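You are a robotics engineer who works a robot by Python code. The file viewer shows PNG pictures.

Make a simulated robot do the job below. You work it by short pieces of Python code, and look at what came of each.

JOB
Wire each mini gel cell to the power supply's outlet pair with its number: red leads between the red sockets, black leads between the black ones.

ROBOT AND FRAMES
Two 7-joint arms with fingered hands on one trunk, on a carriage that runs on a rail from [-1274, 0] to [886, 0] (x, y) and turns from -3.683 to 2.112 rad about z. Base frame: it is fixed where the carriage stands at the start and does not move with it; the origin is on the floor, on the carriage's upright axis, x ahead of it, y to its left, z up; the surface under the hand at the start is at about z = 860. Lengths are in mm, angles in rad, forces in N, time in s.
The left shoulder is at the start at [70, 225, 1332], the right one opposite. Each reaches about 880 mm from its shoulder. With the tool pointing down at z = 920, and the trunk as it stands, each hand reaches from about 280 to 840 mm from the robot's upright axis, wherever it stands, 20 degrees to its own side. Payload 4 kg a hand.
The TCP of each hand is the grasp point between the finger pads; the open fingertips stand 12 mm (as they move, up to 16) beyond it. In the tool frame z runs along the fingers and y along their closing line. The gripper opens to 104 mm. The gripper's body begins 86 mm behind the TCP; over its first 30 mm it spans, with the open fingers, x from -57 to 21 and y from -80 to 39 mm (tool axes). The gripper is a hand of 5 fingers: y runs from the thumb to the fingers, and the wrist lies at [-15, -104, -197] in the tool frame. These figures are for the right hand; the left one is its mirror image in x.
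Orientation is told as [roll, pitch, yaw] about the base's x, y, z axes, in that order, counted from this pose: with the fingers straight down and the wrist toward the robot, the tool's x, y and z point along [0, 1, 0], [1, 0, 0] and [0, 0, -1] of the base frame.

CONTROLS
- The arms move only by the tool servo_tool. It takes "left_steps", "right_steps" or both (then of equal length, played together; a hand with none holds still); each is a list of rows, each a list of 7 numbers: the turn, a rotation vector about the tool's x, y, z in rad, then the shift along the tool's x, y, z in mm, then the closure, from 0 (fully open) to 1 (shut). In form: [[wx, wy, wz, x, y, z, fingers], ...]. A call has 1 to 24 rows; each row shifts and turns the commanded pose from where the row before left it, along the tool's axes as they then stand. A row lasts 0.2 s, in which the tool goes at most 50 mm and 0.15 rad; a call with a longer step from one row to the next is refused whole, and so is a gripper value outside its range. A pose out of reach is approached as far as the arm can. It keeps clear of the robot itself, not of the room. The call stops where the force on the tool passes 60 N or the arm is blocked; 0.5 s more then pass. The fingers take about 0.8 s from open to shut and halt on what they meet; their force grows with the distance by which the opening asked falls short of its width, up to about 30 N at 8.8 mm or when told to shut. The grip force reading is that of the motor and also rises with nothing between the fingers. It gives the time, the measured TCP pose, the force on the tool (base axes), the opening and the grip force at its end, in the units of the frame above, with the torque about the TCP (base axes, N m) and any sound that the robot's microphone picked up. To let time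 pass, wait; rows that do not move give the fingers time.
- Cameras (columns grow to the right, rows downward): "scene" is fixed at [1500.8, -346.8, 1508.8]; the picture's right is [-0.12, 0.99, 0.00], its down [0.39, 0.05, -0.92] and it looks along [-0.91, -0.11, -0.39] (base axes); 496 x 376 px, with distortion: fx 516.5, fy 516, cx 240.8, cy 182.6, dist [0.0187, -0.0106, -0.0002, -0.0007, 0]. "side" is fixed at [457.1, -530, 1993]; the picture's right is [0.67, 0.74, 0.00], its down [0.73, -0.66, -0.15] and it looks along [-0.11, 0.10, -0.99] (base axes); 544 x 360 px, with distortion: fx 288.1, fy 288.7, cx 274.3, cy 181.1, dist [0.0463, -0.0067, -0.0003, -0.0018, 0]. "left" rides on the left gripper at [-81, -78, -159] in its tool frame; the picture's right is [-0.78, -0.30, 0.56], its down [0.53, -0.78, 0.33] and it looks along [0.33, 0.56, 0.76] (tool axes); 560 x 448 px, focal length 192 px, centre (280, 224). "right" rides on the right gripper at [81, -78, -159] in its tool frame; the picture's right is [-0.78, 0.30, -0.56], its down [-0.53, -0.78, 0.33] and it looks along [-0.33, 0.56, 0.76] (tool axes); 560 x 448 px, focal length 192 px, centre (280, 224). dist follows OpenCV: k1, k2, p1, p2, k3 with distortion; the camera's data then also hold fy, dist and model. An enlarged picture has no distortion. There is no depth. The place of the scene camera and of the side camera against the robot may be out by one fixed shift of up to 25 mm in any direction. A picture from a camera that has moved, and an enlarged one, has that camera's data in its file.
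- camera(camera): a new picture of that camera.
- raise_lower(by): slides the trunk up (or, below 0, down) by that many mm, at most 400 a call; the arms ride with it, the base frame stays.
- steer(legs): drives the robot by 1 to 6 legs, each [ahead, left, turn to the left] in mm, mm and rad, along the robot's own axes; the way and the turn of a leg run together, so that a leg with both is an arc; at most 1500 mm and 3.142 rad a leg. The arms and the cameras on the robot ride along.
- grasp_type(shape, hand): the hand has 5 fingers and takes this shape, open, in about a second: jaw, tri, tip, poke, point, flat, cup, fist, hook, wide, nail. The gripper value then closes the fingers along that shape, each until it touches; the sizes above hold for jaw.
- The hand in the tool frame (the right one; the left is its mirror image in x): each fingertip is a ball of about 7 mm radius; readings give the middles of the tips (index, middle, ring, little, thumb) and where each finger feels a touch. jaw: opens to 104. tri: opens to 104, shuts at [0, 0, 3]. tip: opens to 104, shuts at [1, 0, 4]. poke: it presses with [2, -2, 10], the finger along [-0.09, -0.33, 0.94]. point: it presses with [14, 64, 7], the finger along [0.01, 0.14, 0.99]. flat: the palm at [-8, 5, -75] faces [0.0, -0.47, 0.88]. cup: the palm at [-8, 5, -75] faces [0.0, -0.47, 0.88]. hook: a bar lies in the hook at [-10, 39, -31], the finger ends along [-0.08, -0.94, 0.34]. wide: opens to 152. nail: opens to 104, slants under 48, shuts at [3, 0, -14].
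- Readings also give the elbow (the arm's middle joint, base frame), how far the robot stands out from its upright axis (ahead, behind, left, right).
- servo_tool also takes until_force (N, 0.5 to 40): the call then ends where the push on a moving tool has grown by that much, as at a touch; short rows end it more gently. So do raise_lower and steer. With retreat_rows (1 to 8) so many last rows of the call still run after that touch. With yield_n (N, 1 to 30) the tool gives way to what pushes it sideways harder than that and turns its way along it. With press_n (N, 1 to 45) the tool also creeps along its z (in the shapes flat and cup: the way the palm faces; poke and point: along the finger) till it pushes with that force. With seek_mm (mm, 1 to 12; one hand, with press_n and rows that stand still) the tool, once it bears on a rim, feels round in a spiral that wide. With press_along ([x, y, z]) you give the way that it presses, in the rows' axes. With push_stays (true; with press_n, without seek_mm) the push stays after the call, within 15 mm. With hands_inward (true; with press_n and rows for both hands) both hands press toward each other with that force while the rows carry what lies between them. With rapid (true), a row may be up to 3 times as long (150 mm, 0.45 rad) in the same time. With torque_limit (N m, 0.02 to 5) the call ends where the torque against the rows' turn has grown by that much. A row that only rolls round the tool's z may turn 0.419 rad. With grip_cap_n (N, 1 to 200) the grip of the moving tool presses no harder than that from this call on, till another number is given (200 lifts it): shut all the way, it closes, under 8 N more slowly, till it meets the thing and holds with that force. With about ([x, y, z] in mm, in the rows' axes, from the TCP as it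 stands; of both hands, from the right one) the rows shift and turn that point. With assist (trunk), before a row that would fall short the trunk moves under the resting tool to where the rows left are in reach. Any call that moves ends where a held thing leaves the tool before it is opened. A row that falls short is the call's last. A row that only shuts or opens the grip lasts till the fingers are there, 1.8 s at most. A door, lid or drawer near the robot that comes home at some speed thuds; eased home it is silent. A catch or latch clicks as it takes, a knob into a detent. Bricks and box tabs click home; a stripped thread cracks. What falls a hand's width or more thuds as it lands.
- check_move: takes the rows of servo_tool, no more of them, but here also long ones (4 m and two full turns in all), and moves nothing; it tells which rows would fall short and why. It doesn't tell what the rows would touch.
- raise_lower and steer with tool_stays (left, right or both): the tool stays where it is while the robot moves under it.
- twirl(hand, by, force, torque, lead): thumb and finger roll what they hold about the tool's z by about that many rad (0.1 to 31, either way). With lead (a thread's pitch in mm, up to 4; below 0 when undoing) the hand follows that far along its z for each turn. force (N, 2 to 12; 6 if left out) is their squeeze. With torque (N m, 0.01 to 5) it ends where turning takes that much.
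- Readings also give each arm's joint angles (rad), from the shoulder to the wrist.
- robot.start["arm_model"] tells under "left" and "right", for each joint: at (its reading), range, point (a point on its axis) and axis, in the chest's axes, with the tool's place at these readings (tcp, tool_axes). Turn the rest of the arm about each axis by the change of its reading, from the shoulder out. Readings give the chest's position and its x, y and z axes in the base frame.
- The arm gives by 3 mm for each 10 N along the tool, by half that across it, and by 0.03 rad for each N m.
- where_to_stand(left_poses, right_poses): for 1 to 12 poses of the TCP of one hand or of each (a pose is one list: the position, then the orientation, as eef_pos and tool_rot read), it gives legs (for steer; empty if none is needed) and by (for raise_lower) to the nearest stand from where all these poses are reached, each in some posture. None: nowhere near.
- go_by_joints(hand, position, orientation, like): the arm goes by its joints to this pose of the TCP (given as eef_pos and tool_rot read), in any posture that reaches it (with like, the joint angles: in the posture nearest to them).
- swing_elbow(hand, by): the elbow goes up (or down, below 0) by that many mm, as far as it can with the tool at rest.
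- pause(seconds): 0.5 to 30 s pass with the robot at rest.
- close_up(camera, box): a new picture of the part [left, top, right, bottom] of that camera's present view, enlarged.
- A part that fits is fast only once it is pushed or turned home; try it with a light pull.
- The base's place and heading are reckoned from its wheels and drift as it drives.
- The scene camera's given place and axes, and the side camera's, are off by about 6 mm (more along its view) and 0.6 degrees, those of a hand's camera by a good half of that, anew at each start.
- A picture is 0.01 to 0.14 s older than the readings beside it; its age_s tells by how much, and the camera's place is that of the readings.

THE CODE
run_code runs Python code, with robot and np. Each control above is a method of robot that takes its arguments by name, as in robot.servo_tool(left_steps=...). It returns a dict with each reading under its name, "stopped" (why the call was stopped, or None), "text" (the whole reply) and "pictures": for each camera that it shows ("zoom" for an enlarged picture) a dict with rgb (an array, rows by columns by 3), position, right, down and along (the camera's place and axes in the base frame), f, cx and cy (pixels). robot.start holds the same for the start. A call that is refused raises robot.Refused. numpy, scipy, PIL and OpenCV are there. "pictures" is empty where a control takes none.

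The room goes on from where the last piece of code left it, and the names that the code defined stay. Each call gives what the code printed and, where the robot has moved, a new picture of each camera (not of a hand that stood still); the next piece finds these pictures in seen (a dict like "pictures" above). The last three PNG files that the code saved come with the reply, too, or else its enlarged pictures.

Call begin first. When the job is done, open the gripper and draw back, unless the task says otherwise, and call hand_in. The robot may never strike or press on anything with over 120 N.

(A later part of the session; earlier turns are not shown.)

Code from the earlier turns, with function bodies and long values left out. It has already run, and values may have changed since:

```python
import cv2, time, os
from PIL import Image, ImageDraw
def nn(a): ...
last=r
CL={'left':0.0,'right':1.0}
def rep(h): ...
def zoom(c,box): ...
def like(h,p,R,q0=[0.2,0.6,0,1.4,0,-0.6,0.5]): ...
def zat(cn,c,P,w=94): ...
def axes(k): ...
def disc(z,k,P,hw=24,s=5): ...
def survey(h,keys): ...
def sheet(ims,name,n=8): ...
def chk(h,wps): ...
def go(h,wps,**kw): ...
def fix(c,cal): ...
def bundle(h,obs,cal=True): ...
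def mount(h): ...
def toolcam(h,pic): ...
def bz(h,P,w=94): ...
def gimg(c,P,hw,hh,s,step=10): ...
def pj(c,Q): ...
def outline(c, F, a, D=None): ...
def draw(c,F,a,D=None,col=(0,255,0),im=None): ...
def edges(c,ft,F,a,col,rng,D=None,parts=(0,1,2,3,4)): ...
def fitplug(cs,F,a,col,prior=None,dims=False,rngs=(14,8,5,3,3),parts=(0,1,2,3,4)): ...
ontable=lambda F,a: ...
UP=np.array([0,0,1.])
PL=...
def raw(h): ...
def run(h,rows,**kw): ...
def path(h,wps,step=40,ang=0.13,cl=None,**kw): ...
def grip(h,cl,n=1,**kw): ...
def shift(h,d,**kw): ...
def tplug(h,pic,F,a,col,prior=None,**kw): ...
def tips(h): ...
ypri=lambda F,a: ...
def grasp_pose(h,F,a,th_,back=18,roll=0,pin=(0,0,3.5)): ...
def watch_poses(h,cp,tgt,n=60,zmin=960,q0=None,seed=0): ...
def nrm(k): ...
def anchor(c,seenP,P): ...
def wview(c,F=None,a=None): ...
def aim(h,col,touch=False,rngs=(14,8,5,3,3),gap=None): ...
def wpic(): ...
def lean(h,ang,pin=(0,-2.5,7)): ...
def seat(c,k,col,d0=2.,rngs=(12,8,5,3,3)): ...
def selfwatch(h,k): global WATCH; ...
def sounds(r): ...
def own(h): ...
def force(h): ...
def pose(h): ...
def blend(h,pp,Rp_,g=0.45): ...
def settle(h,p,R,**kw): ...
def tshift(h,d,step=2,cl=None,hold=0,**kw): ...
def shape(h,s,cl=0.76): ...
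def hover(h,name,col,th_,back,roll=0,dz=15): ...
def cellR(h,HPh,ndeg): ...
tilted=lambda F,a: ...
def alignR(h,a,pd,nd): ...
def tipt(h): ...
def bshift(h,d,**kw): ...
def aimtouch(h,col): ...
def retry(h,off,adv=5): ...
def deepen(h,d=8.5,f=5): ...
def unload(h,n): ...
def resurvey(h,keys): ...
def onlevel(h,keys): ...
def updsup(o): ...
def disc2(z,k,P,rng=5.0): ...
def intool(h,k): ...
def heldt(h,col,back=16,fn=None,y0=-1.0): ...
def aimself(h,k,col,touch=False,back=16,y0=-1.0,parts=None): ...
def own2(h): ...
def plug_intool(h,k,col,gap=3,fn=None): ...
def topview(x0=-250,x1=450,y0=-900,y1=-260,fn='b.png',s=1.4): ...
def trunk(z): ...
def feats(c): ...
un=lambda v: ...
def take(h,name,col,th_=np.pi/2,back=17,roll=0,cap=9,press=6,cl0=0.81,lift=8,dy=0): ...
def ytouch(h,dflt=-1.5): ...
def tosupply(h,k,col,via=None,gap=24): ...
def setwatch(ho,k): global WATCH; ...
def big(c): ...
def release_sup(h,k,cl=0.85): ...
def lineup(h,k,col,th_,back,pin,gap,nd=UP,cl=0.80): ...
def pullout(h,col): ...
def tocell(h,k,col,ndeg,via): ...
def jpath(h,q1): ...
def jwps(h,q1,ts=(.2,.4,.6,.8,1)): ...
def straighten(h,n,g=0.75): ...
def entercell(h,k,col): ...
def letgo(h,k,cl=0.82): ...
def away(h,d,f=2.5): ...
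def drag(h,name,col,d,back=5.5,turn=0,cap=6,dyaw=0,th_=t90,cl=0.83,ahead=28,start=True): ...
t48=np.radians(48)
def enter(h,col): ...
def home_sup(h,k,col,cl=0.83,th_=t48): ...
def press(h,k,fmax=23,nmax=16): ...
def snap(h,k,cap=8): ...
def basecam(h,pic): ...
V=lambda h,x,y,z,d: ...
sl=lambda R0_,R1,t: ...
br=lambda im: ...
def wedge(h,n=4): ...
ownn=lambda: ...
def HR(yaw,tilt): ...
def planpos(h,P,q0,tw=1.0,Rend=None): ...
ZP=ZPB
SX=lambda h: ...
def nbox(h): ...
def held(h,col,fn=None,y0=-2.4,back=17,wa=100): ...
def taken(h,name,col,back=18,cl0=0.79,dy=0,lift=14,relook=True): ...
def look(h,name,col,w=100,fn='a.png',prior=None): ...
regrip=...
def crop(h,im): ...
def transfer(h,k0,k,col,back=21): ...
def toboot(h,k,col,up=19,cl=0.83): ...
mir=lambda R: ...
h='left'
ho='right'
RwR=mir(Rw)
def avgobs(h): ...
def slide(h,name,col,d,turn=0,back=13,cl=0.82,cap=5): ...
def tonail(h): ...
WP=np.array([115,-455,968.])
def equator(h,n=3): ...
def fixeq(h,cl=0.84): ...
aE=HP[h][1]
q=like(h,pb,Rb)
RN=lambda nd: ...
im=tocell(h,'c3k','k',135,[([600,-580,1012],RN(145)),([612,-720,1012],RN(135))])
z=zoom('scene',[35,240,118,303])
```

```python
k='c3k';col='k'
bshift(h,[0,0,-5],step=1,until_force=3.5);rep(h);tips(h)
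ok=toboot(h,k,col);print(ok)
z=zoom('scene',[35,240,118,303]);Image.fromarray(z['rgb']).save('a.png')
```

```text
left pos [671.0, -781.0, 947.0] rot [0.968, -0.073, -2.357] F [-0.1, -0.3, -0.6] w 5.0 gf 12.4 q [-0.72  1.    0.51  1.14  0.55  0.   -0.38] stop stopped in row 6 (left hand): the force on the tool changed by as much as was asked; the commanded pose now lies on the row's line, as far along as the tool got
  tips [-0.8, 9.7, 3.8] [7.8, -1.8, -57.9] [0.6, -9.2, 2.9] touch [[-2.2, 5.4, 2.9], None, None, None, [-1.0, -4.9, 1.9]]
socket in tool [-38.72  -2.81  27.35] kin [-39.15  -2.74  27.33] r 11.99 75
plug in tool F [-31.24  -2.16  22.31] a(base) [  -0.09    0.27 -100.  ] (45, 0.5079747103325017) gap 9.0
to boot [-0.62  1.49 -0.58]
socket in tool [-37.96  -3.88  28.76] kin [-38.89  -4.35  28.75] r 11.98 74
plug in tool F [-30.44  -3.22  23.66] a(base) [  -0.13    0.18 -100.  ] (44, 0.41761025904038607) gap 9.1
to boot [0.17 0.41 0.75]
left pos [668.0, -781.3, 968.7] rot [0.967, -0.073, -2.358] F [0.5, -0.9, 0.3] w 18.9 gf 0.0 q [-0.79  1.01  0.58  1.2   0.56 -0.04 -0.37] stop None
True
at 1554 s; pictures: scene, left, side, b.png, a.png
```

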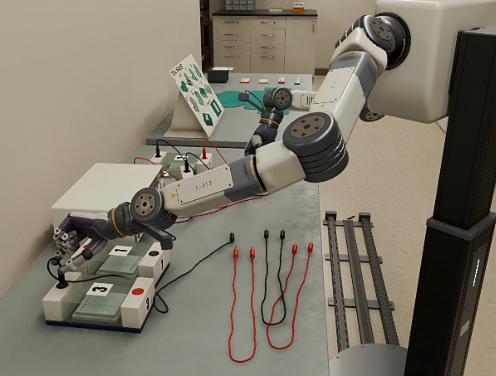

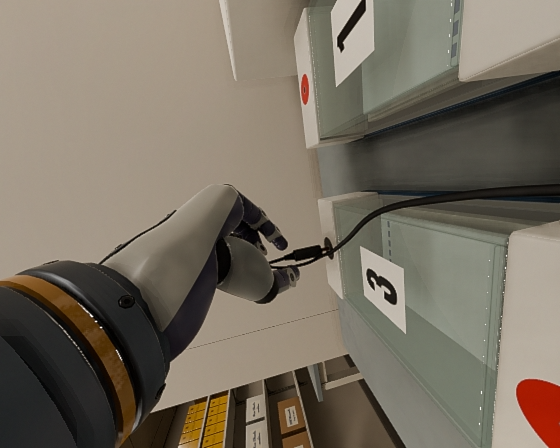

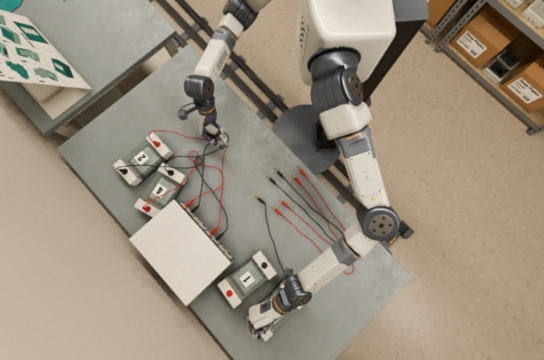

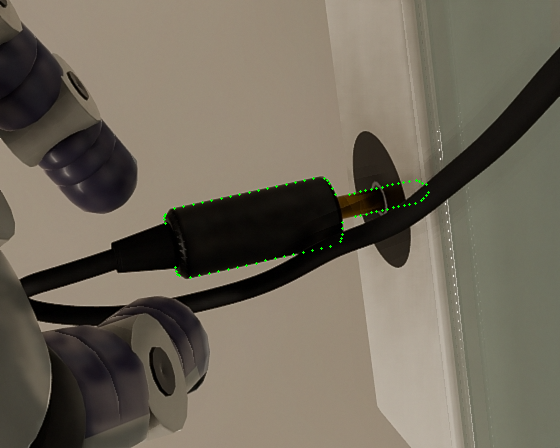

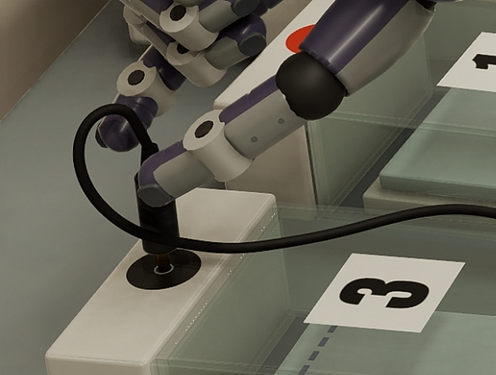

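```python
ok=snap(h,k)
z=zoom('scene',[35,240,118,303]);Image.fromarray(z['rgb']).save('b.png')
```

```text
left pos [667.9, -781.0, 968.9] rot [0.967, -0.073, -2.358] F [0.01, -0.09, 0.57] w 0.1 gf 3.4 q [-0.79  1.01  0.58  1.2   0.56 -0.04 -0.37] stop None
  tips [-2.2, 4.7, 4.8] [8.0, -4.0, -53.3] [0.4, -5.2, 4.0] touch None
  F [-0.21 -0.15  2.93] ht 41.2 None []
  F [-0.07  0.3   4.43] ht 40.8 ([-3.7, 1.9, 4.8], None) []
  F [0.7  0.67 8.22] ht 41.2 ([-5.5, 1.6, 5.0], None) []
  F [0.06 0.62 9.5 ] ht 40.8 ([-5.4, 2.7, 5.9], None) []
  F [ 0.7   0.7  12.44] ht 39.7 ([-5.3, 2.5, 6.3], None) []
  F [ 0.38  2.07 12.31] ht 39.2 ([-3.5, 0.6, 5.6], None) []
  F [-0.25  1.24 10.08] ht 34.8 ([-2.6, 0.9, 4.0], None) ['heard: snap']
  tips [-2.4, 1.8, 4.4] [7.6, -2.4, -59.6] [3.6, -2.9, 4.3] touch [[-2.6, 0.9, 4.0], None, None, None, None]
SNAP
at 1565 s; pictures: scene, left, side, a.png, b.png
```

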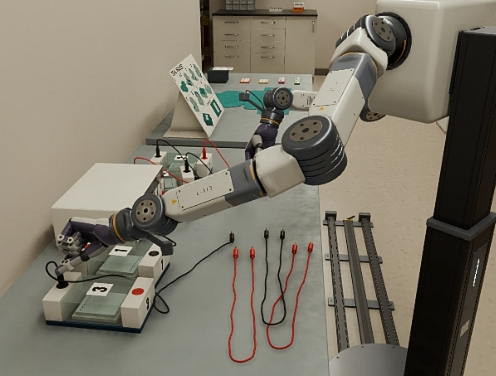

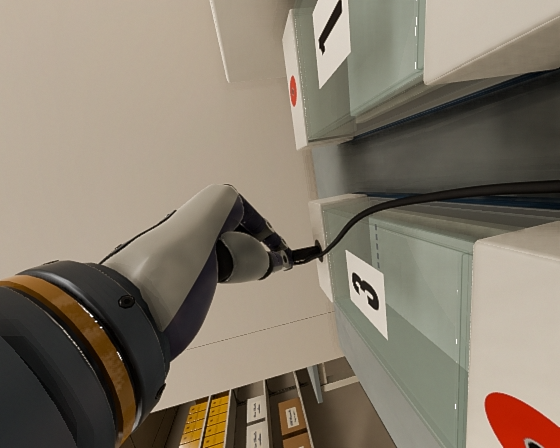

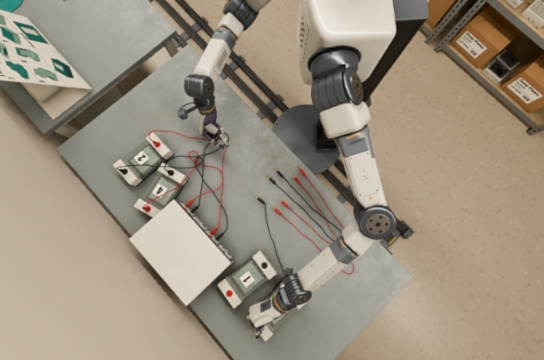

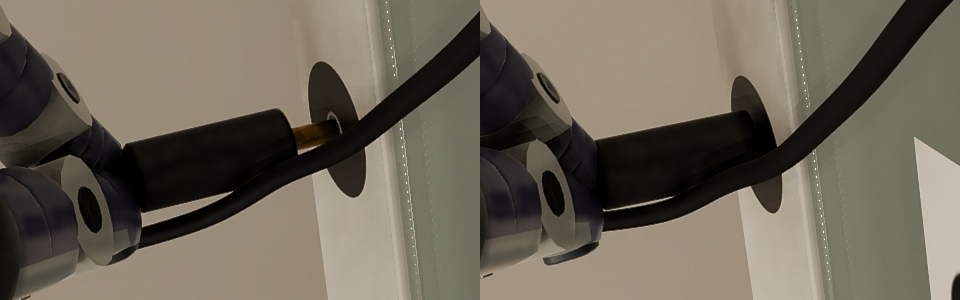

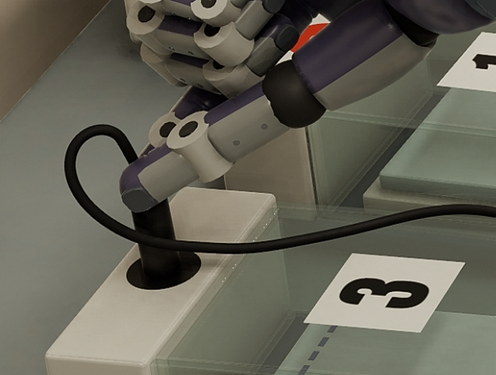

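```python
letgo(h,k);nd=np.array(nn(135))
away(h,nd*20+[0,0,8]);away(h,nd*30+[0,0,25]);rep(h)
Image.fromarray(own2(h)).save('c.png')
go(h,[(np.array([590,-660,1030.]),RN(135)),(np.array([540,-590,1030.]),RN(140))],step=20);trunk(1412)
go(ho,[(np.array([20,-440,1010.]),RwR)],step=25)
pb,Rb=V(h,385,-490,960,190);q=like(h,pb,Rb);jpath(h,q)
go(h,jwps(h,q),step=22,ang=0.1);rep(h);print(last['left_elbow'])
shape(h,'nail',0.79)
PL['A2']=(np.array([333,-487,ZP]),un(nn(188)));look(h,'A2','k');topview(150,850,-900,-240,'b.png',1.3)
```

```text
left pos [668.5, -782.0, 954.7] rot [0.97, -0.076, -2.361] F [0.14, 0.49, 0.81] w 20.0 gf 0.0 q [-0.74  1.    0.54  1.16  0.54 -0.01 -0.37] stop None
  tips [-0.3, 16.3, 3.8] [8.7, -4.8, -46.9] [0.4, -16.7, 3.1] touch None
left pos [634.9, -744.5, 986.8] rot [0.97, -0.076, -2.361] F [-0.7, 0.4, -1.1] w 20.0 gf 0.1 q [-0.84  0.85  0.74  1.48  0.46 -0.21 -0.41] stop None
trunk [198.2, 0.6, 1408.3] None
ik [-0.66  0.14  0.52  2.25  0.06 -1.15  0.61] 0.0 0.26 elbow [ 494.  -85. 1137.]
  tcp [ 541. -591. 1031.] cam [ 457. -418. 1060.] pin [ 0.05  0.11 -0.99] elb [ 542.  -96. 1167.]
  tcp [ 511. -571. 1006.] cam [ 414. -412. 1066.] pin [-0.17  0.17 -0.97] elb [ 533.  -94. 1161.]
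  tcp [ 479. -550.  987.] cam [ 376. -411. 1077.] pin [-0.38  0.19 -0.9 ] elb [ 523.  -91. 1154.]
  tcp [ 447. -529.  973.] cam [ 342. -414. 1090.] pin [-0.57  0.17 -0.81] elb [ 514.  -89. 1148.]
  tcp [ 415. -509.  965.] cam [ 314. -420. 1104.] pin [-0.72  0.1  -0.69] elb [ 504.  -87. 1142.]
  tcp [ 385. -490.  960.] cam [ 291. -427. 1119.] pin [-0.82 -0.01 -0.57] elb [ 494.  -85. 1137.]
left pos [384.6, -491.2, 960.0] rot [0.0, 0.0, -1.39] F [0.6, -0.7, 0.2] w 20.0 gf 0.1 q [-0.69  0.2   0.49  2.25  0.05 -1.15  0.7 ] stop None
[511.9, -92.5, 1144.2]
A2 [ 331.2  -488.99  865.5 ] [-98.75 -15.76   0.01] (82, 0.5683761929604727)
at 1585 s; pictures: scene, right, left, side, c.png, a.png, b.png
```

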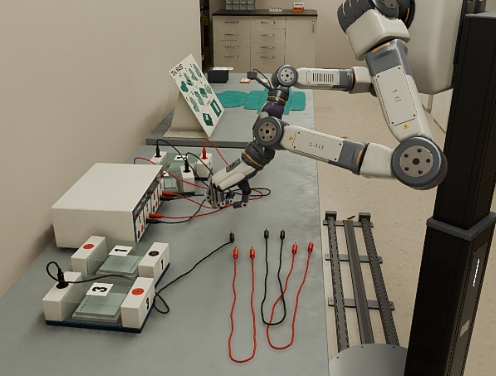

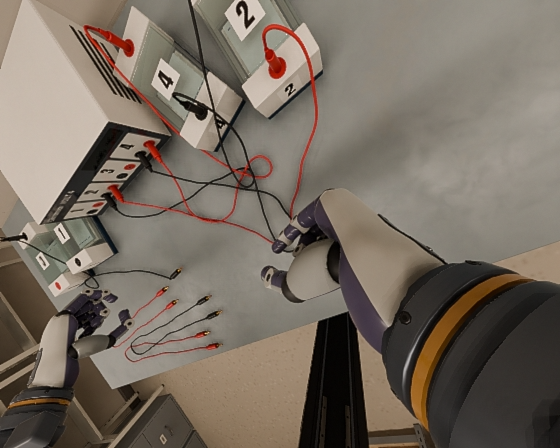

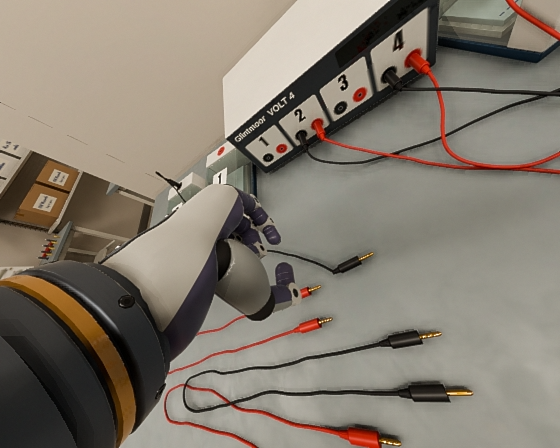

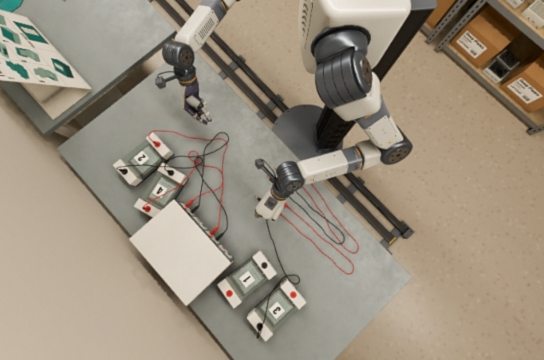

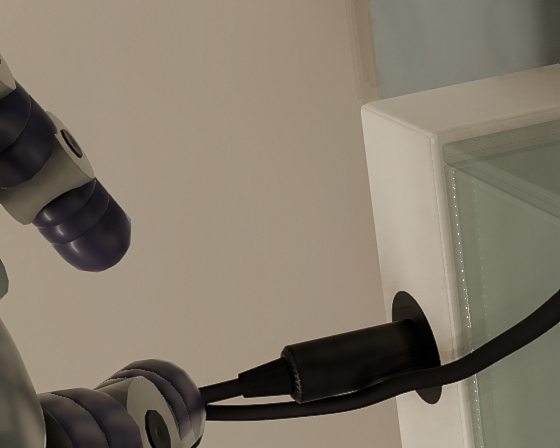

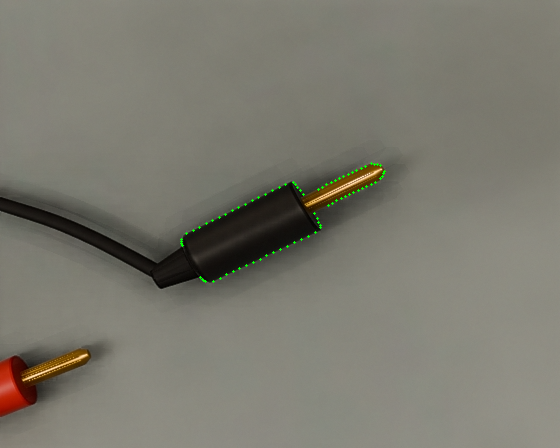

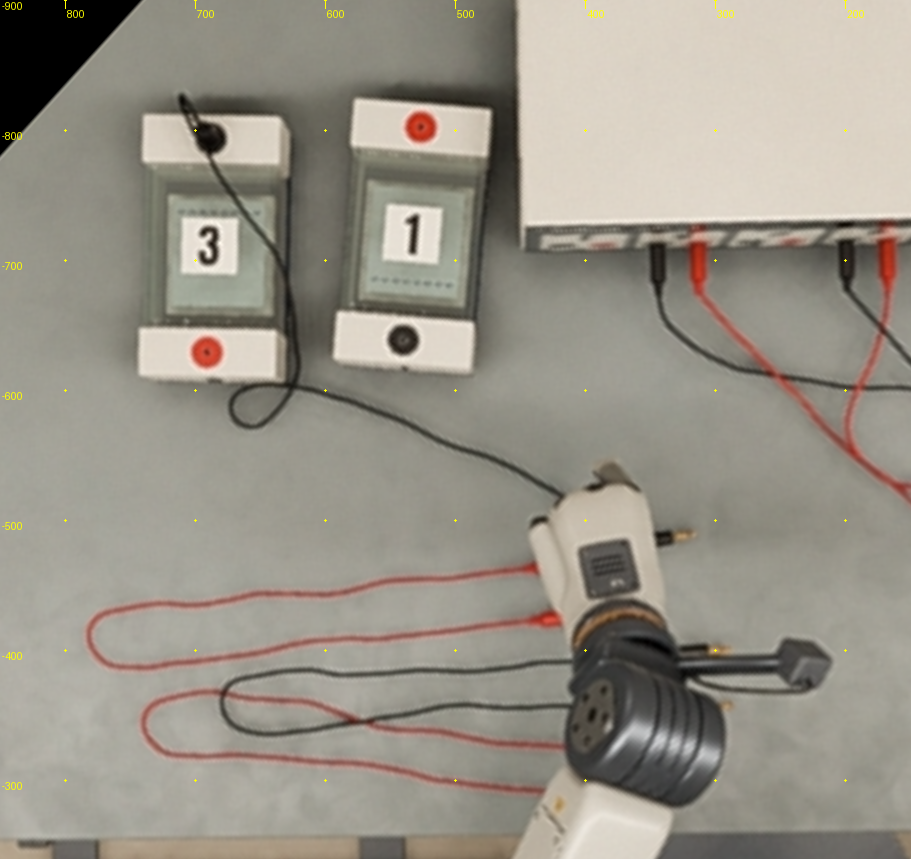

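```python
def tofix(h,col,via):
    im=tosupply(h,'s1k',col,via=via,gap=26)
    go(ho,[(WP+[-20,0,35],RwR),(WP,RwR)],step=25);grip(ho,CL[ho],1)
    setwatch(ho,'s1k');return enter(h,col)
taken(h,'A2','k')
dep,off=tofix(h,'k',[V(h,325,-520,905,205),V(h,345,-570,905,230),V(h,392,-592,905,258)]);tips(h)
```

```text
A2 [ 330.84 -487.79  865.49] [-98.73 -15.87   0.06] (75, 0.6849364280669322)
STOPPED stopped in row 13 (left hand): the force on the tool changed by as much as was asked; the commanded pose now lies on the row's line, as far along as the tool got
left pos [351.4, -486.0, 853.1] rot [0.004, -0.004, -1.411] F [-0.3, -0.5, 1.2] w 21.7 gf 0.0 q [-0.62  0.2   0.27  1.94 -0.18 -0.91  0.89] stop stopped in row 13 (left hand): the force on the tool changed by as much as was asked; the commanded pose now lies on the row's line, as far along as the tool got
  tips [-2.1, 17.6, -14.2] [9.3, -4.1, -47.2] [-2.4, -19.0, -15.2] touch [[-6.5, 14.4, -6.8], None, None, None, None]
left pos [350.5, -484.2, 852.9] rot [0.002, -0.002, -1.413] F [0.23, -0.66, 2.62] w 7.6 gf 5.3 q [-0.62  0.2   0.27  1.94 -0.18 -0.91  0.89] stop None
  tips [-4.5, 9.1, -13.7] [7.7, -2.8, -55.5] [-2.9, -13.3, -15.6] touch [[-3.5, 8.3, -10.8], None, None, None, [-3.8, -6.9, -14.1]]
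left pos [350.1, -483.2, 864.4] rot [0.003, -0.002, -1.409] F [-0.5, -0.4, 0.0] w 7.0 gf 5.0 q [-0.64  0.23  0.25  1.98 -0.17 -0.94  0.92] stop None
  tips [-2.8, 8.4, -13.5] [7.7, -2.5, -56.9] [-2.6, -12.7, -15.1] touch [[-3.3, 4.2, -12.9], None, None, None, [-3.1, -7.4, -14.6]]
held F [-19.7   -1.83 -11.23] a [-99.94  -3.11   1.56] tip [-37.69  -2.39 -10.95] (73, 0.48609329153897296)
left pos [417.4, -643.4, 887.0] rot [-0.009, 0.001, 0.013] F [0.6, 0.1, -0.3] w 6.9 gf 4.9 q [ 0.15  0.27  0.48  1.35 -0.47 -1.7   1.7 ] stop None
  tips [-4.0, 9.0, -14.0] [7.7, -2.5, -56.9] [-2.6, -12.7, -15.1] touch [[-3.3, 4.0, -13.1], None, None, None, [-3.2, -7.1, -14.2]]
held F [-19.63  -1.64 -10.23] a [-99.8   -2.76   5.73] tip [-37.6   -2.13  -9.2 ] (71, 0.35136838632536865)
disc off [1.17 0.   0.85] 10.21 90
tip-socket [-1.1  25.47 -0.27] kin [ 0.86 25.85 -2.29] a [ -2.58 -99.9   -3.63] (29, 0.1848075340997797)
tip-socket [ 0.61  4.35 -0.37] kin [ 1.88  5.38 -2.43] a [ -1.5  -99.86  -5.06] (21, 0.3169552071526206)
left pos [417.1, -675.7, 887.8] rot [-0.009, 0.003, 0.013] F [-0.4, -0.3, 1.3] w 6.9 gf 5.1 q [ 0.24  0.32  0.47  1.2  -0.48 -1.66  1.71] stop stopped in row 14 (left hand): the force on the tool changed by as much as was asked; the commanded pose now lies on the row's line, as far along as the tool got
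tip depth by reading 6.7
  tips [-4.0, 9.0, -14.0] [7.7, -2.5, -56.9] [-2.6, -12.7, -15.1] touch [[-4.5, 4.6, -13.4], None, None, None, [-3.0, -7.1, -13.1]]
at 1606 s; pictures: scene, right, left, side, b.png, w.png, a.png
```

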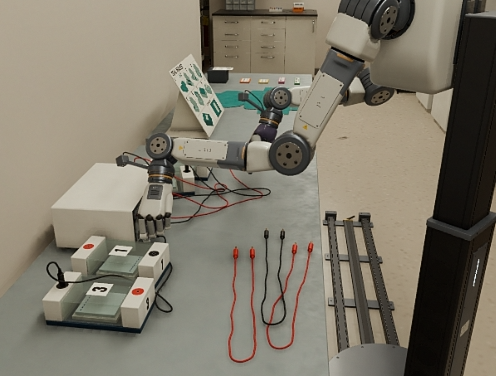

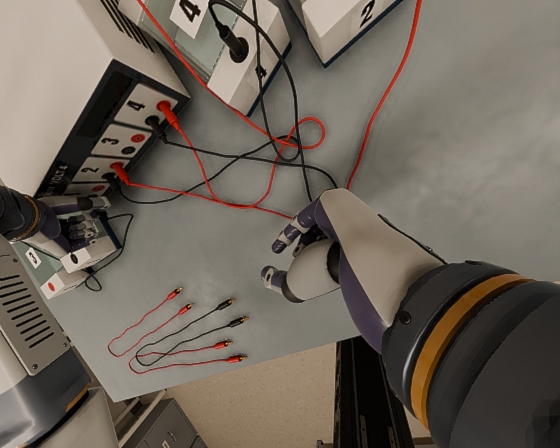

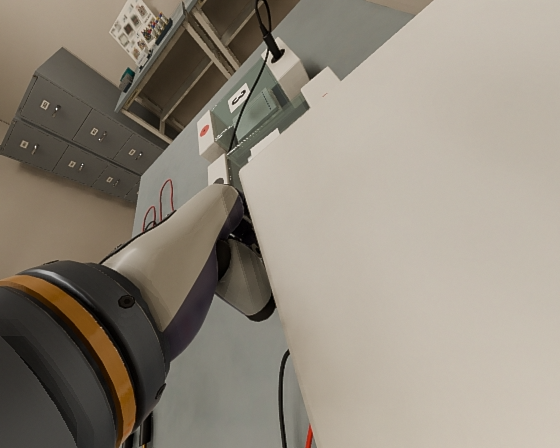

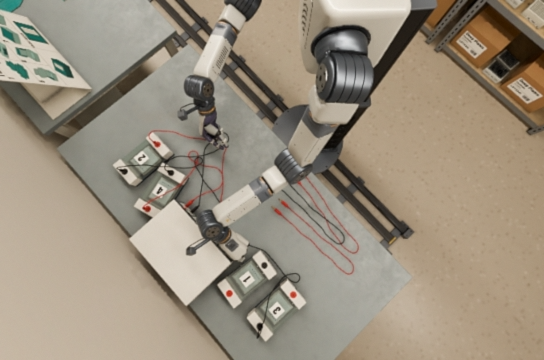

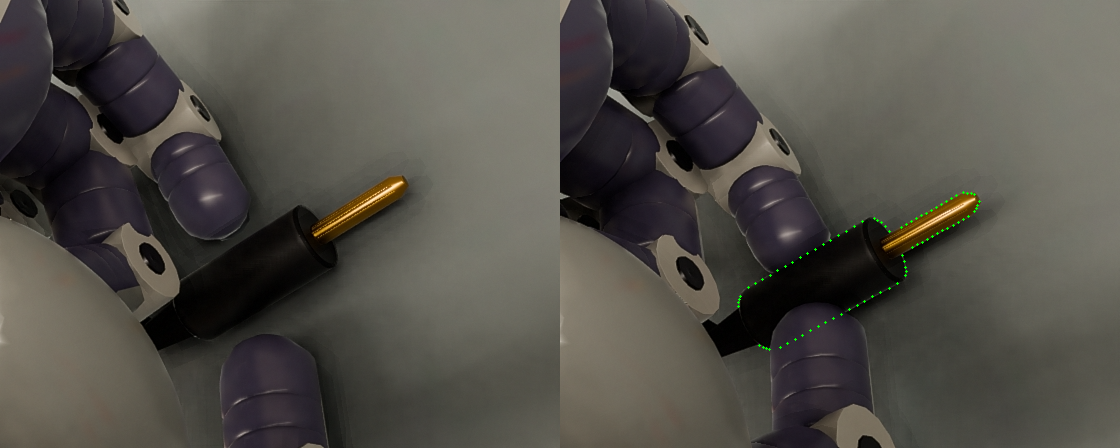

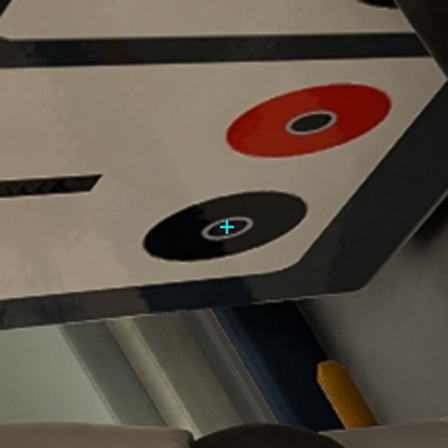

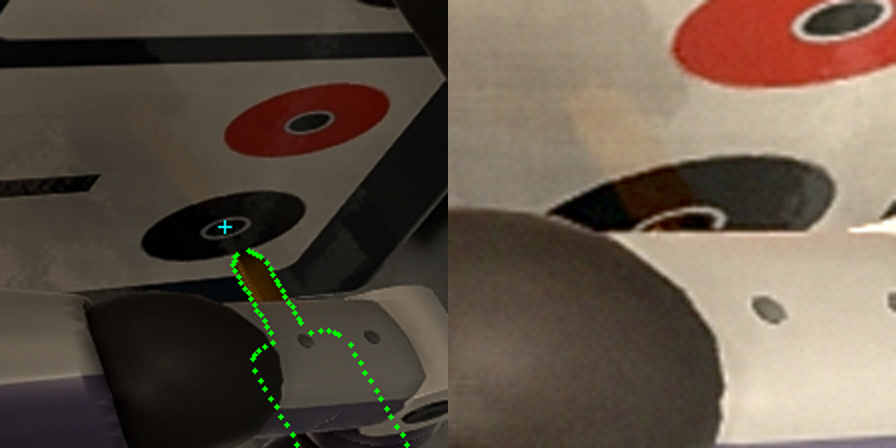

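```python
def park(): go(ho,[(np.array([10,-440,1010.]),RwR)],step=25)
deepen(h,4,3.5);release_sup(h,'s1k',cl=0.83);park()
regrip(h,'s1k','k',cl=0.82,back=21);d=fixeq(h)
dep=transfer(h,'s1k','s3k','k');topview(150,850,-900,-240,'b.png',1.3)
```

```text
left pos [418.4, -676.8, 888.1] rot [-0.011, 0.001, 0.013] F [-0.19, 2.69, 0.17] w 6.8 gf 5.0 q [ 0.25  0.32  0.47  1.19 -0.48 -1.65  1.71] stop None
  tips [-4.0, 9.0, -14.0] [7.7, -2.5, -56.9] [-2.6, -12.7, -15.1] touch [[-3.2, 4.0, -11.4], None, None, None, [-2.6, -6.9, -12.9]]
left pos [418.3, -676.7, 887.4] rot [-0.009, 0.001, 0.013] F [-0.03, 0.01, 0.41] w 17.6 gf 0.0 q [ 0.25  0.32  0.47  1.2  -0.48 -1.65  1.71] stop None
socket in tool [-16.33  -0.13  36.13] kin [-15.66  -0.78  35.93] r 10.02 84
plug in tool F [-7.23  0.01 28.54] a(base) [  -0.7  -100.      0.06] (44, 0.6541537499835326) gap 11.8
socket in tool [-24.4   -0.63  24.51] kin [-23.91  -1.37  24.59] r 10.05 84
plug in tool F [-15.26  -0.44  16.87] a(base) [ -1.18 -99.99   0.02] (48, 0.3933385923815096) gap 11.9
rest [1.42 0.82 0.07]
socket in tool [-25.22  -2.    24.2 ] kin [-25.23  -2.41  24.47] r 10.07 84
plug in tool F [-16.05  -1.81  16.52] a(base) [ -1.04 -99.99  -0.02] (48, 0.34589385735173417) gap 12.0
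rest [ 0.62 -0.58 -0.29]
left pos [416.8, -671.6, 902.0] rot [-0.699, -0.002, 0.001] F [-0.4, 0.3, -0.1] w 18.8 gf 0.0 q [-0.14  0.25  0.35  1.55 -0.62 -1.25  2.35] stop None
left pos [416.6, -671.4, 901.9] rot [-0.699, -0.002, 0.001] F [-0.17, -0.27, -0.06] w 5.7 gf 7.1 q [-0.14  0.25  0.35  1.55 -0.62 -1.25  2.35] stop None
  tips [-1.8, 8.4, 4.3] [9.3, -2.3, -57.9] [1.0, -11.4, 3.3] touch [[-1.3, 5.4, 3.4], None, None, None, [-1.5, -6.3, 2.1]]
plug above tips by 1.7 touch level -1.0
plug above tips by 0.6 touch level -1.6
  tips [-1.1, 9.1, 4.9] [7.9, -2.1, -59.3] [-0.6, -11.7, 2.4] touch [[-1.6, 4.8, 4.1], None, None, None, [-0.9, -7.2, 2.1]]
left pos [276.8, -651.6, 903.2] rot [-0.699, -0.002, 0.001] F [1.0, 0.1, 0.8] w 2.0 gf 10.1 q [ 0.01  0.21  0.    1.51 -0.7  -1.52  2.53] stop None
  tips [-0.8, 9.3, 4.4] [7.9, -2.1, -59.3] [1.1, -11.4, 3.4] touch [[-1.2, 5.1, 4.2], None, None, None, [0.0, -7.0, 2.2]]
tip-socket [-2.93 16.65  0.62] kin [-2.22 16.61  0.47] a [-10.61 -99.32  -4.73] (73, 0.27247442576086384) disc 10.04 90
tip-socket [-0.66  5.96  0.31] kin [-0.16  5.41  0.25] a [-10.75 -99.3   -4.94] (73, 0.24415401240623025) disc 10.04 90
left pos [278.1, -673.4, 903.7] rot [-0.699, -0.002, 0.001] F [1.0, 0.6, -0.6] w 1.4 gf 9.8 q [ 0.06  0.23  0.02  1.45 -0.69 -1.49  2.52] stop stopped in row 14 (left hand): the force on the tool changed by as much as was asked; the commanded pose now lies on the row's line, as far along as the tool got
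tip depth by reading 5.1
  tips [-0.8, 9.3, 4.4] [7.9, -2.1, -59.3] [1.1, -11.4, 3.4] touch [[-0.8, 5.5, 3.5], None, None, None, [0.4, -7.3, 1.8]]
at 1648 s; pictures: scene, right, left, side, c.png, a.png, b.png
```

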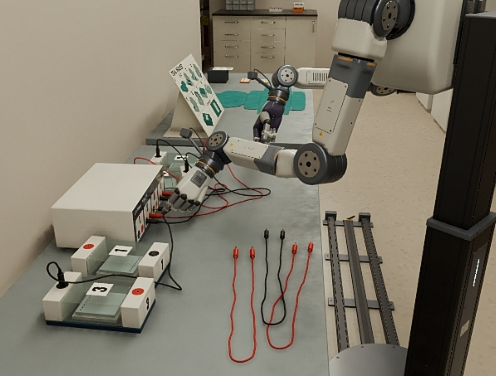

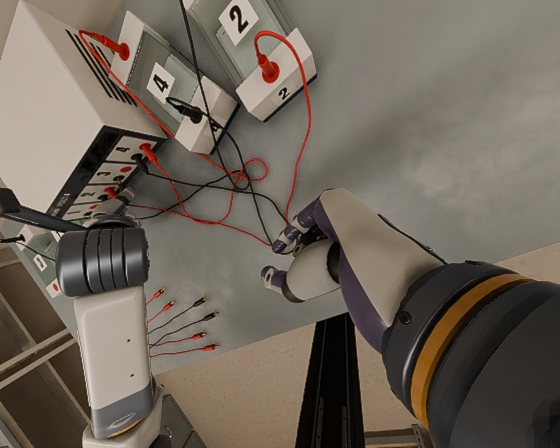

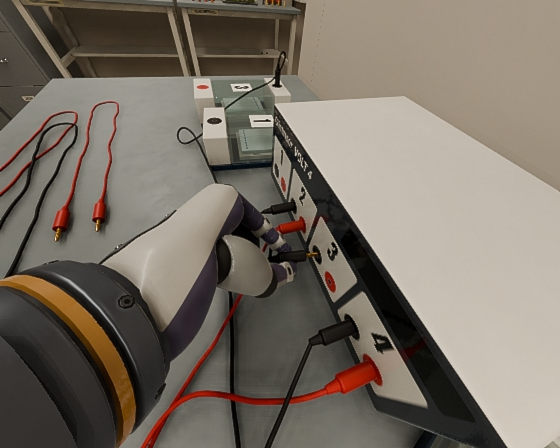

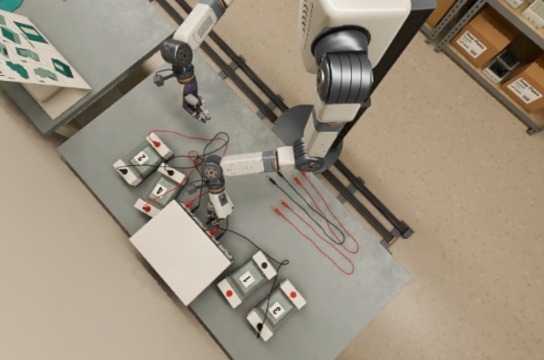

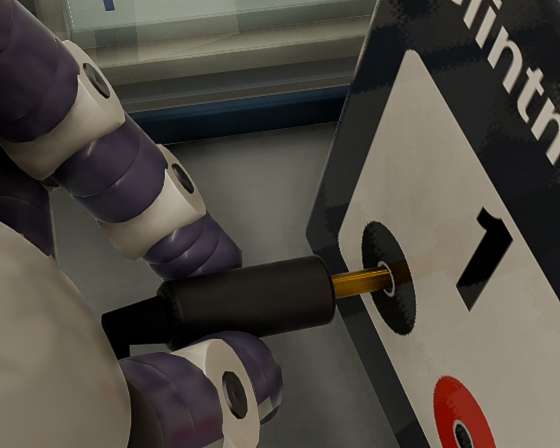

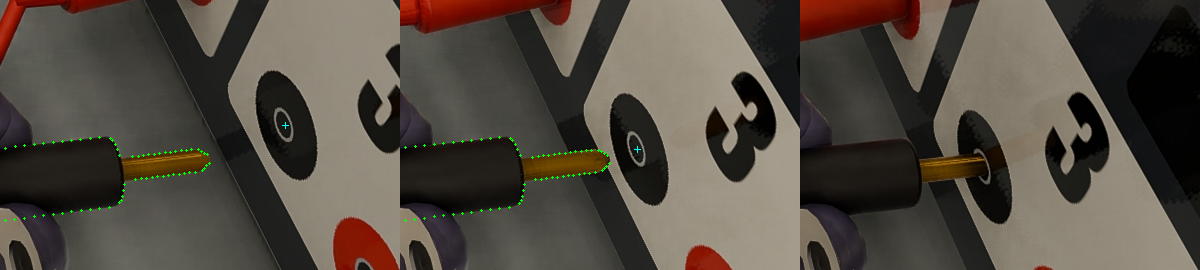

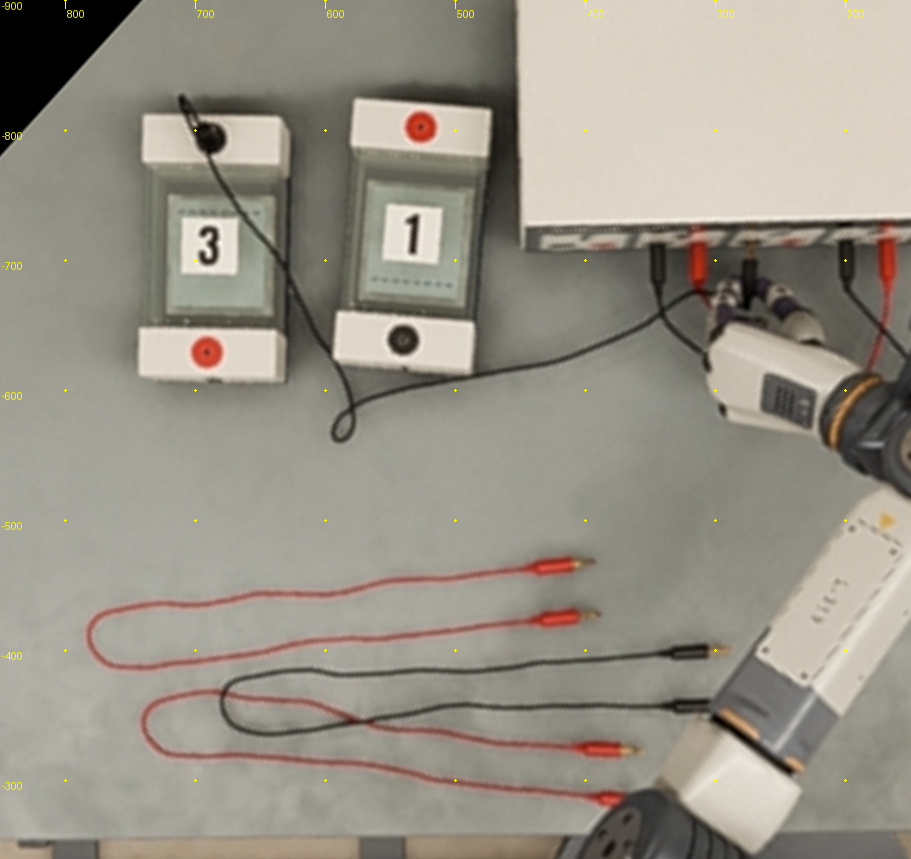

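```python
k='s3k';col='k'
bshift(h,[0.5,-6,0],step=1,until_force=4.5);rep(h);tips(h)
z=zoom('scene',[130,180,213,243]);sheet([own2(h),cv2.resize(z['rgb'],(560,448))],'a.png',2)
```

```text
left pos [278.6, -673.9, 904.1] rot [-0.699, -0.002, 0.001] F [0.7, 2.5, -0.5] w 1.4 gf 9.7 q [ 0.06  0.23  0.02  1.45 -0.69 -1.49  2.52] stop stopped in row 5 (left hand): the force on the tool changed by as much as was asked; the commanded pose now lies on the row's line, as far along as the tool got
  tips [-0.8, 9.3, 4.4] [7.9, -2.1, -59.3] [1.4, -11.1, 3.2] touch [[-1.3, 5.1, 3.8], None, None, None, [-0.3, -6.5, 2.2]]
at 1650 s; pictures: scene, side, a.png
```

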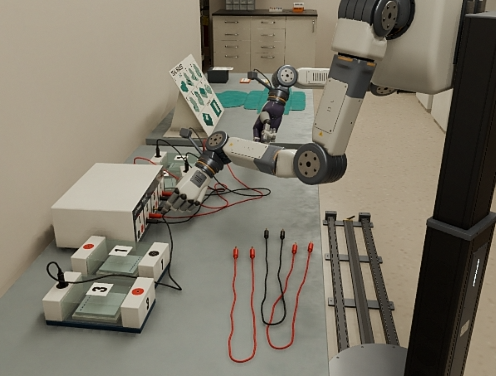

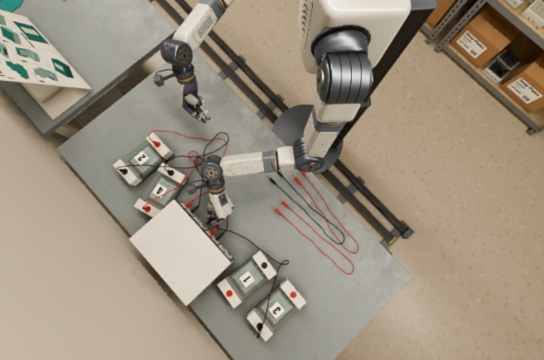

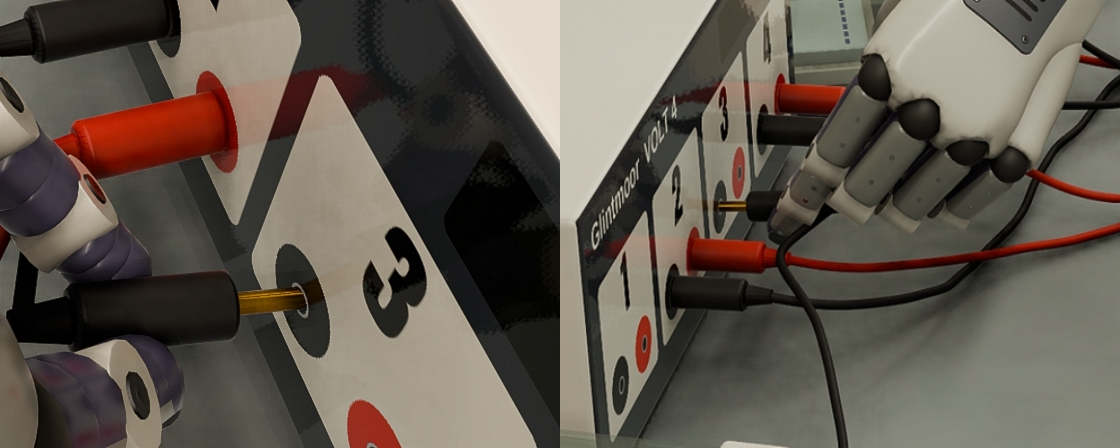

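```python
bshift(h,[0,1,0],step=1)
straighten(h,nrm(k),g=0.85);rep(h)
bshift(h,[0,-7,0],step=1,until_force=4.5);rep(h);tips(h)
z=zoom('scene',[130,180,213,243]);sheet([own2(h),cv2.resize(z['rgb'],(560,448))],'a.png',2)
```

```text
straightened [-2.41  0.    5.23]
left pos [275.5, -673.1, 903.0] rot [-0.741, 0.002, 0.09] F [1.2, 0.3, -0.8] w 1.4 gf 10.2 q [ 0.1   0.19  0.02  1.38 -0.75 -1.52  2.62] stop None
left pos [275.1, -679.0, 901.7] rot [-0.738, -0.001, 0.089] F [0.5, 2.8, 0.1] w 1.4 gf 10.0 q [ 0.12  0.2   0.02  1.36 -0.75 -1.51  2.62] stop None
  tips [-0.8, 9.3, 4.4] [7.9, -2.1, -59.3] [2.1, -11.4, 3.4] touch [[-1.9, 5.2, 4.8], None, None, None, [0.6, -6.8, 1.6]]
at 1653 s; pictures: scene, left, side, a.png
```

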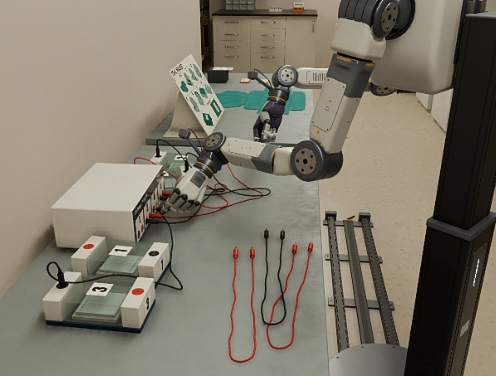

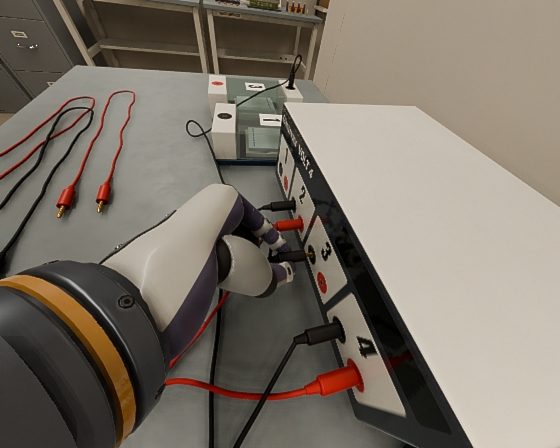

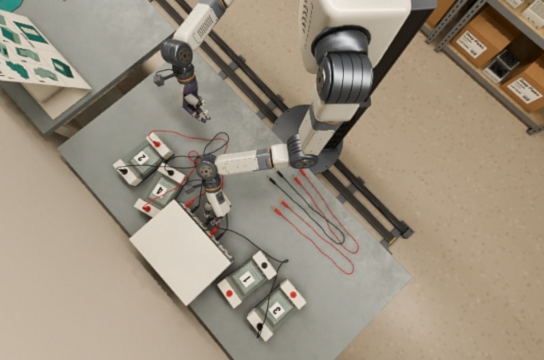

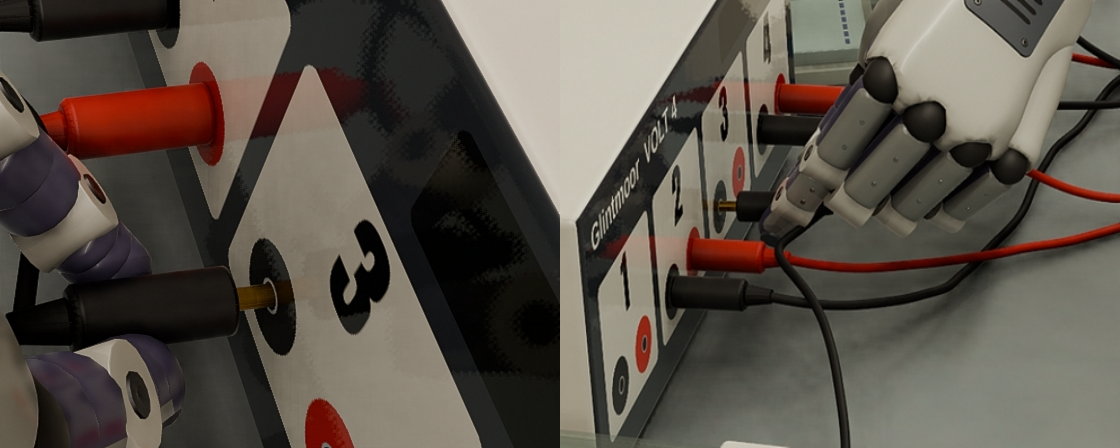

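```python
unload(h,nrm(k));grip(h,0.85,3);away(h,[0,0,20])
lineup(h,k,col,t48,36,(1.0,-1.0,2.7),7,cl=0.85);tips(h)
z=zoom('scene',[130,180,213,243]);Image.fromarray(z['rgb']).save('a.png')
```

```text
socket in tool [-25.09  -0.82  44.44] kin [-24.62  -0.69  44.1 ] r 10.06 83
plug in tool F [-19.07  -0.17  39.05] a(base) [ -2.37 -99.97  -0.04] (44, 0.9936139880026065) gap 8.1
socket in tool [-32.46  -1.57  31.81] kin [-32.85  -2.25  31.77] r 10.06 83
plug in tool F [-26.42  -0.94  26.5 ] a(base) [ -1.2  -99.99   0.03] (50, 1.3647556344878076) gap 8.0
rest [ 1.42  0.31 -0.19]
socket in tool [-34.22  -1.79  32.44] kin [-34.1   -2.53  32.31] r 10.08 83
plug in tool F [-28.05  -1.19  27.01] a(base) [ -1.45 -99.99   0.02] (50, 1.1954224617649714) gap 8.2
rest [-0.2   0.12  0.32]
left pos [276.6, -661.2, 902.0] rot [-0.729, -0.001, -0.007] F [-0.3, -0.6, 0.4] w 14.4 gf 0.1 q [ 0.02  0.21  0.01  1.48 -0.73 -1.47  2.56] stop None
  tips [0.2, 14.8, 5.4] [9.3, -4.3, -47.0] [-0.9, -16.4, 2.7] touch None
at 1662 s; pictures: scene, left, side, b.png, a.png
```

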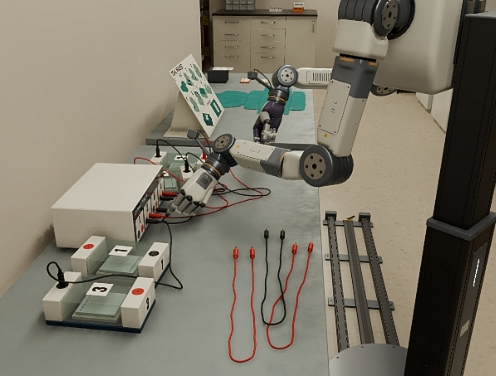

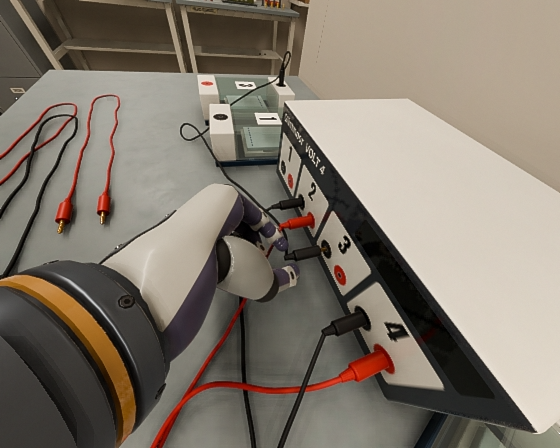

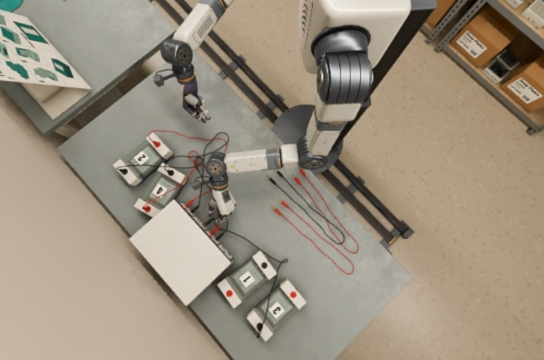

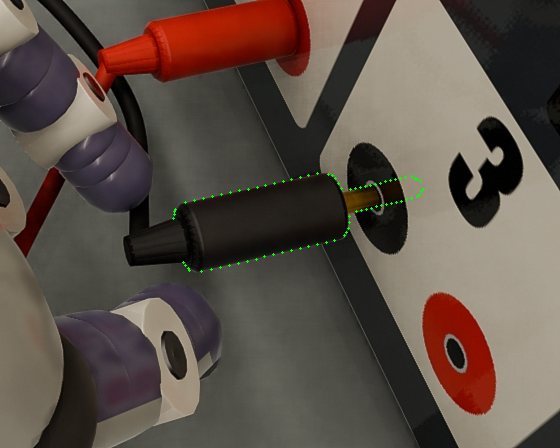

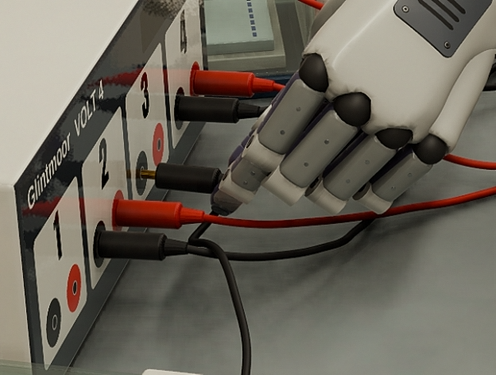

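```python
ok=snap(h,k)
if ok:
    letgo(h,k,cl=0.85);away(h,[0,8,22]);away(h,[0,15,25]);rep(h)
    Image.fromarray(own2(h)).save('b.png')
```

```text
left pos [276.7, -661.0, 902.2] rot [-0.729, -0.001, -0.005] F [0.26, 0.63, 0.22] w 0.3 gf 3.6 q [ 0.02  0.21  0.01  1.48 -0.73 -1.48  2.56] stop None
  tips [-1.6, 2.5, 4.5] [9.1, -2.6, -55.5] [0.5, -6.6, 3.0] touch None
  F [0.2  4.08 0.75] ht 44.4 None []
  F [0.11 5.81 3.46] ht 41.4 None []
  F [-0.26  9.59  1.77] ht 40.9 None []
  F [ 0.55 11.97  2.49] ht 40.0 ([-3.7, 1.1, 6.2], None) []
  F [ 0.17 12.05  1.76] ht 37.7 ([-3.0, 1.0, 6.5], None) []
  F [-0.17  9.35  1.14] ht 35.7 ([-2.5, 0.4, 5.8], None) ['heard: snap']
  tips [-2.7, 1.4, 2.9] [9.7, -2.8, -57.7] [2.9, -4.7, 3.5] touch [[-2.5, 0.4, 5.8], None, None, None, None]
SNAP
left pos [277.2, -670.3, 904.6] rot [-0.732, 0.0, -0.005] F [-0.3, 0.93, -0.03] w 16.3 gf 0.1 q [ 0.04  0.21  0.02  1.46 -0.72 -1.47  2.55] stop None
  tips [-0.8, 14.5, 4.9] [9.5, -3.8, -47.0] [0.3, -16.0, 3.4] touch None
left pos [277.3, -649.3, 952.7] rot [-0.732, 0.0, -0.006] F [-1.1, 0.6, -0.4] w 16.3 gf 0.1 q [-0.01  0.2   0.04  1.67 -0.73 -1.58  2.44] stop None
at 1677 s; pictures: scene, left, side, a.png, b.png
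```

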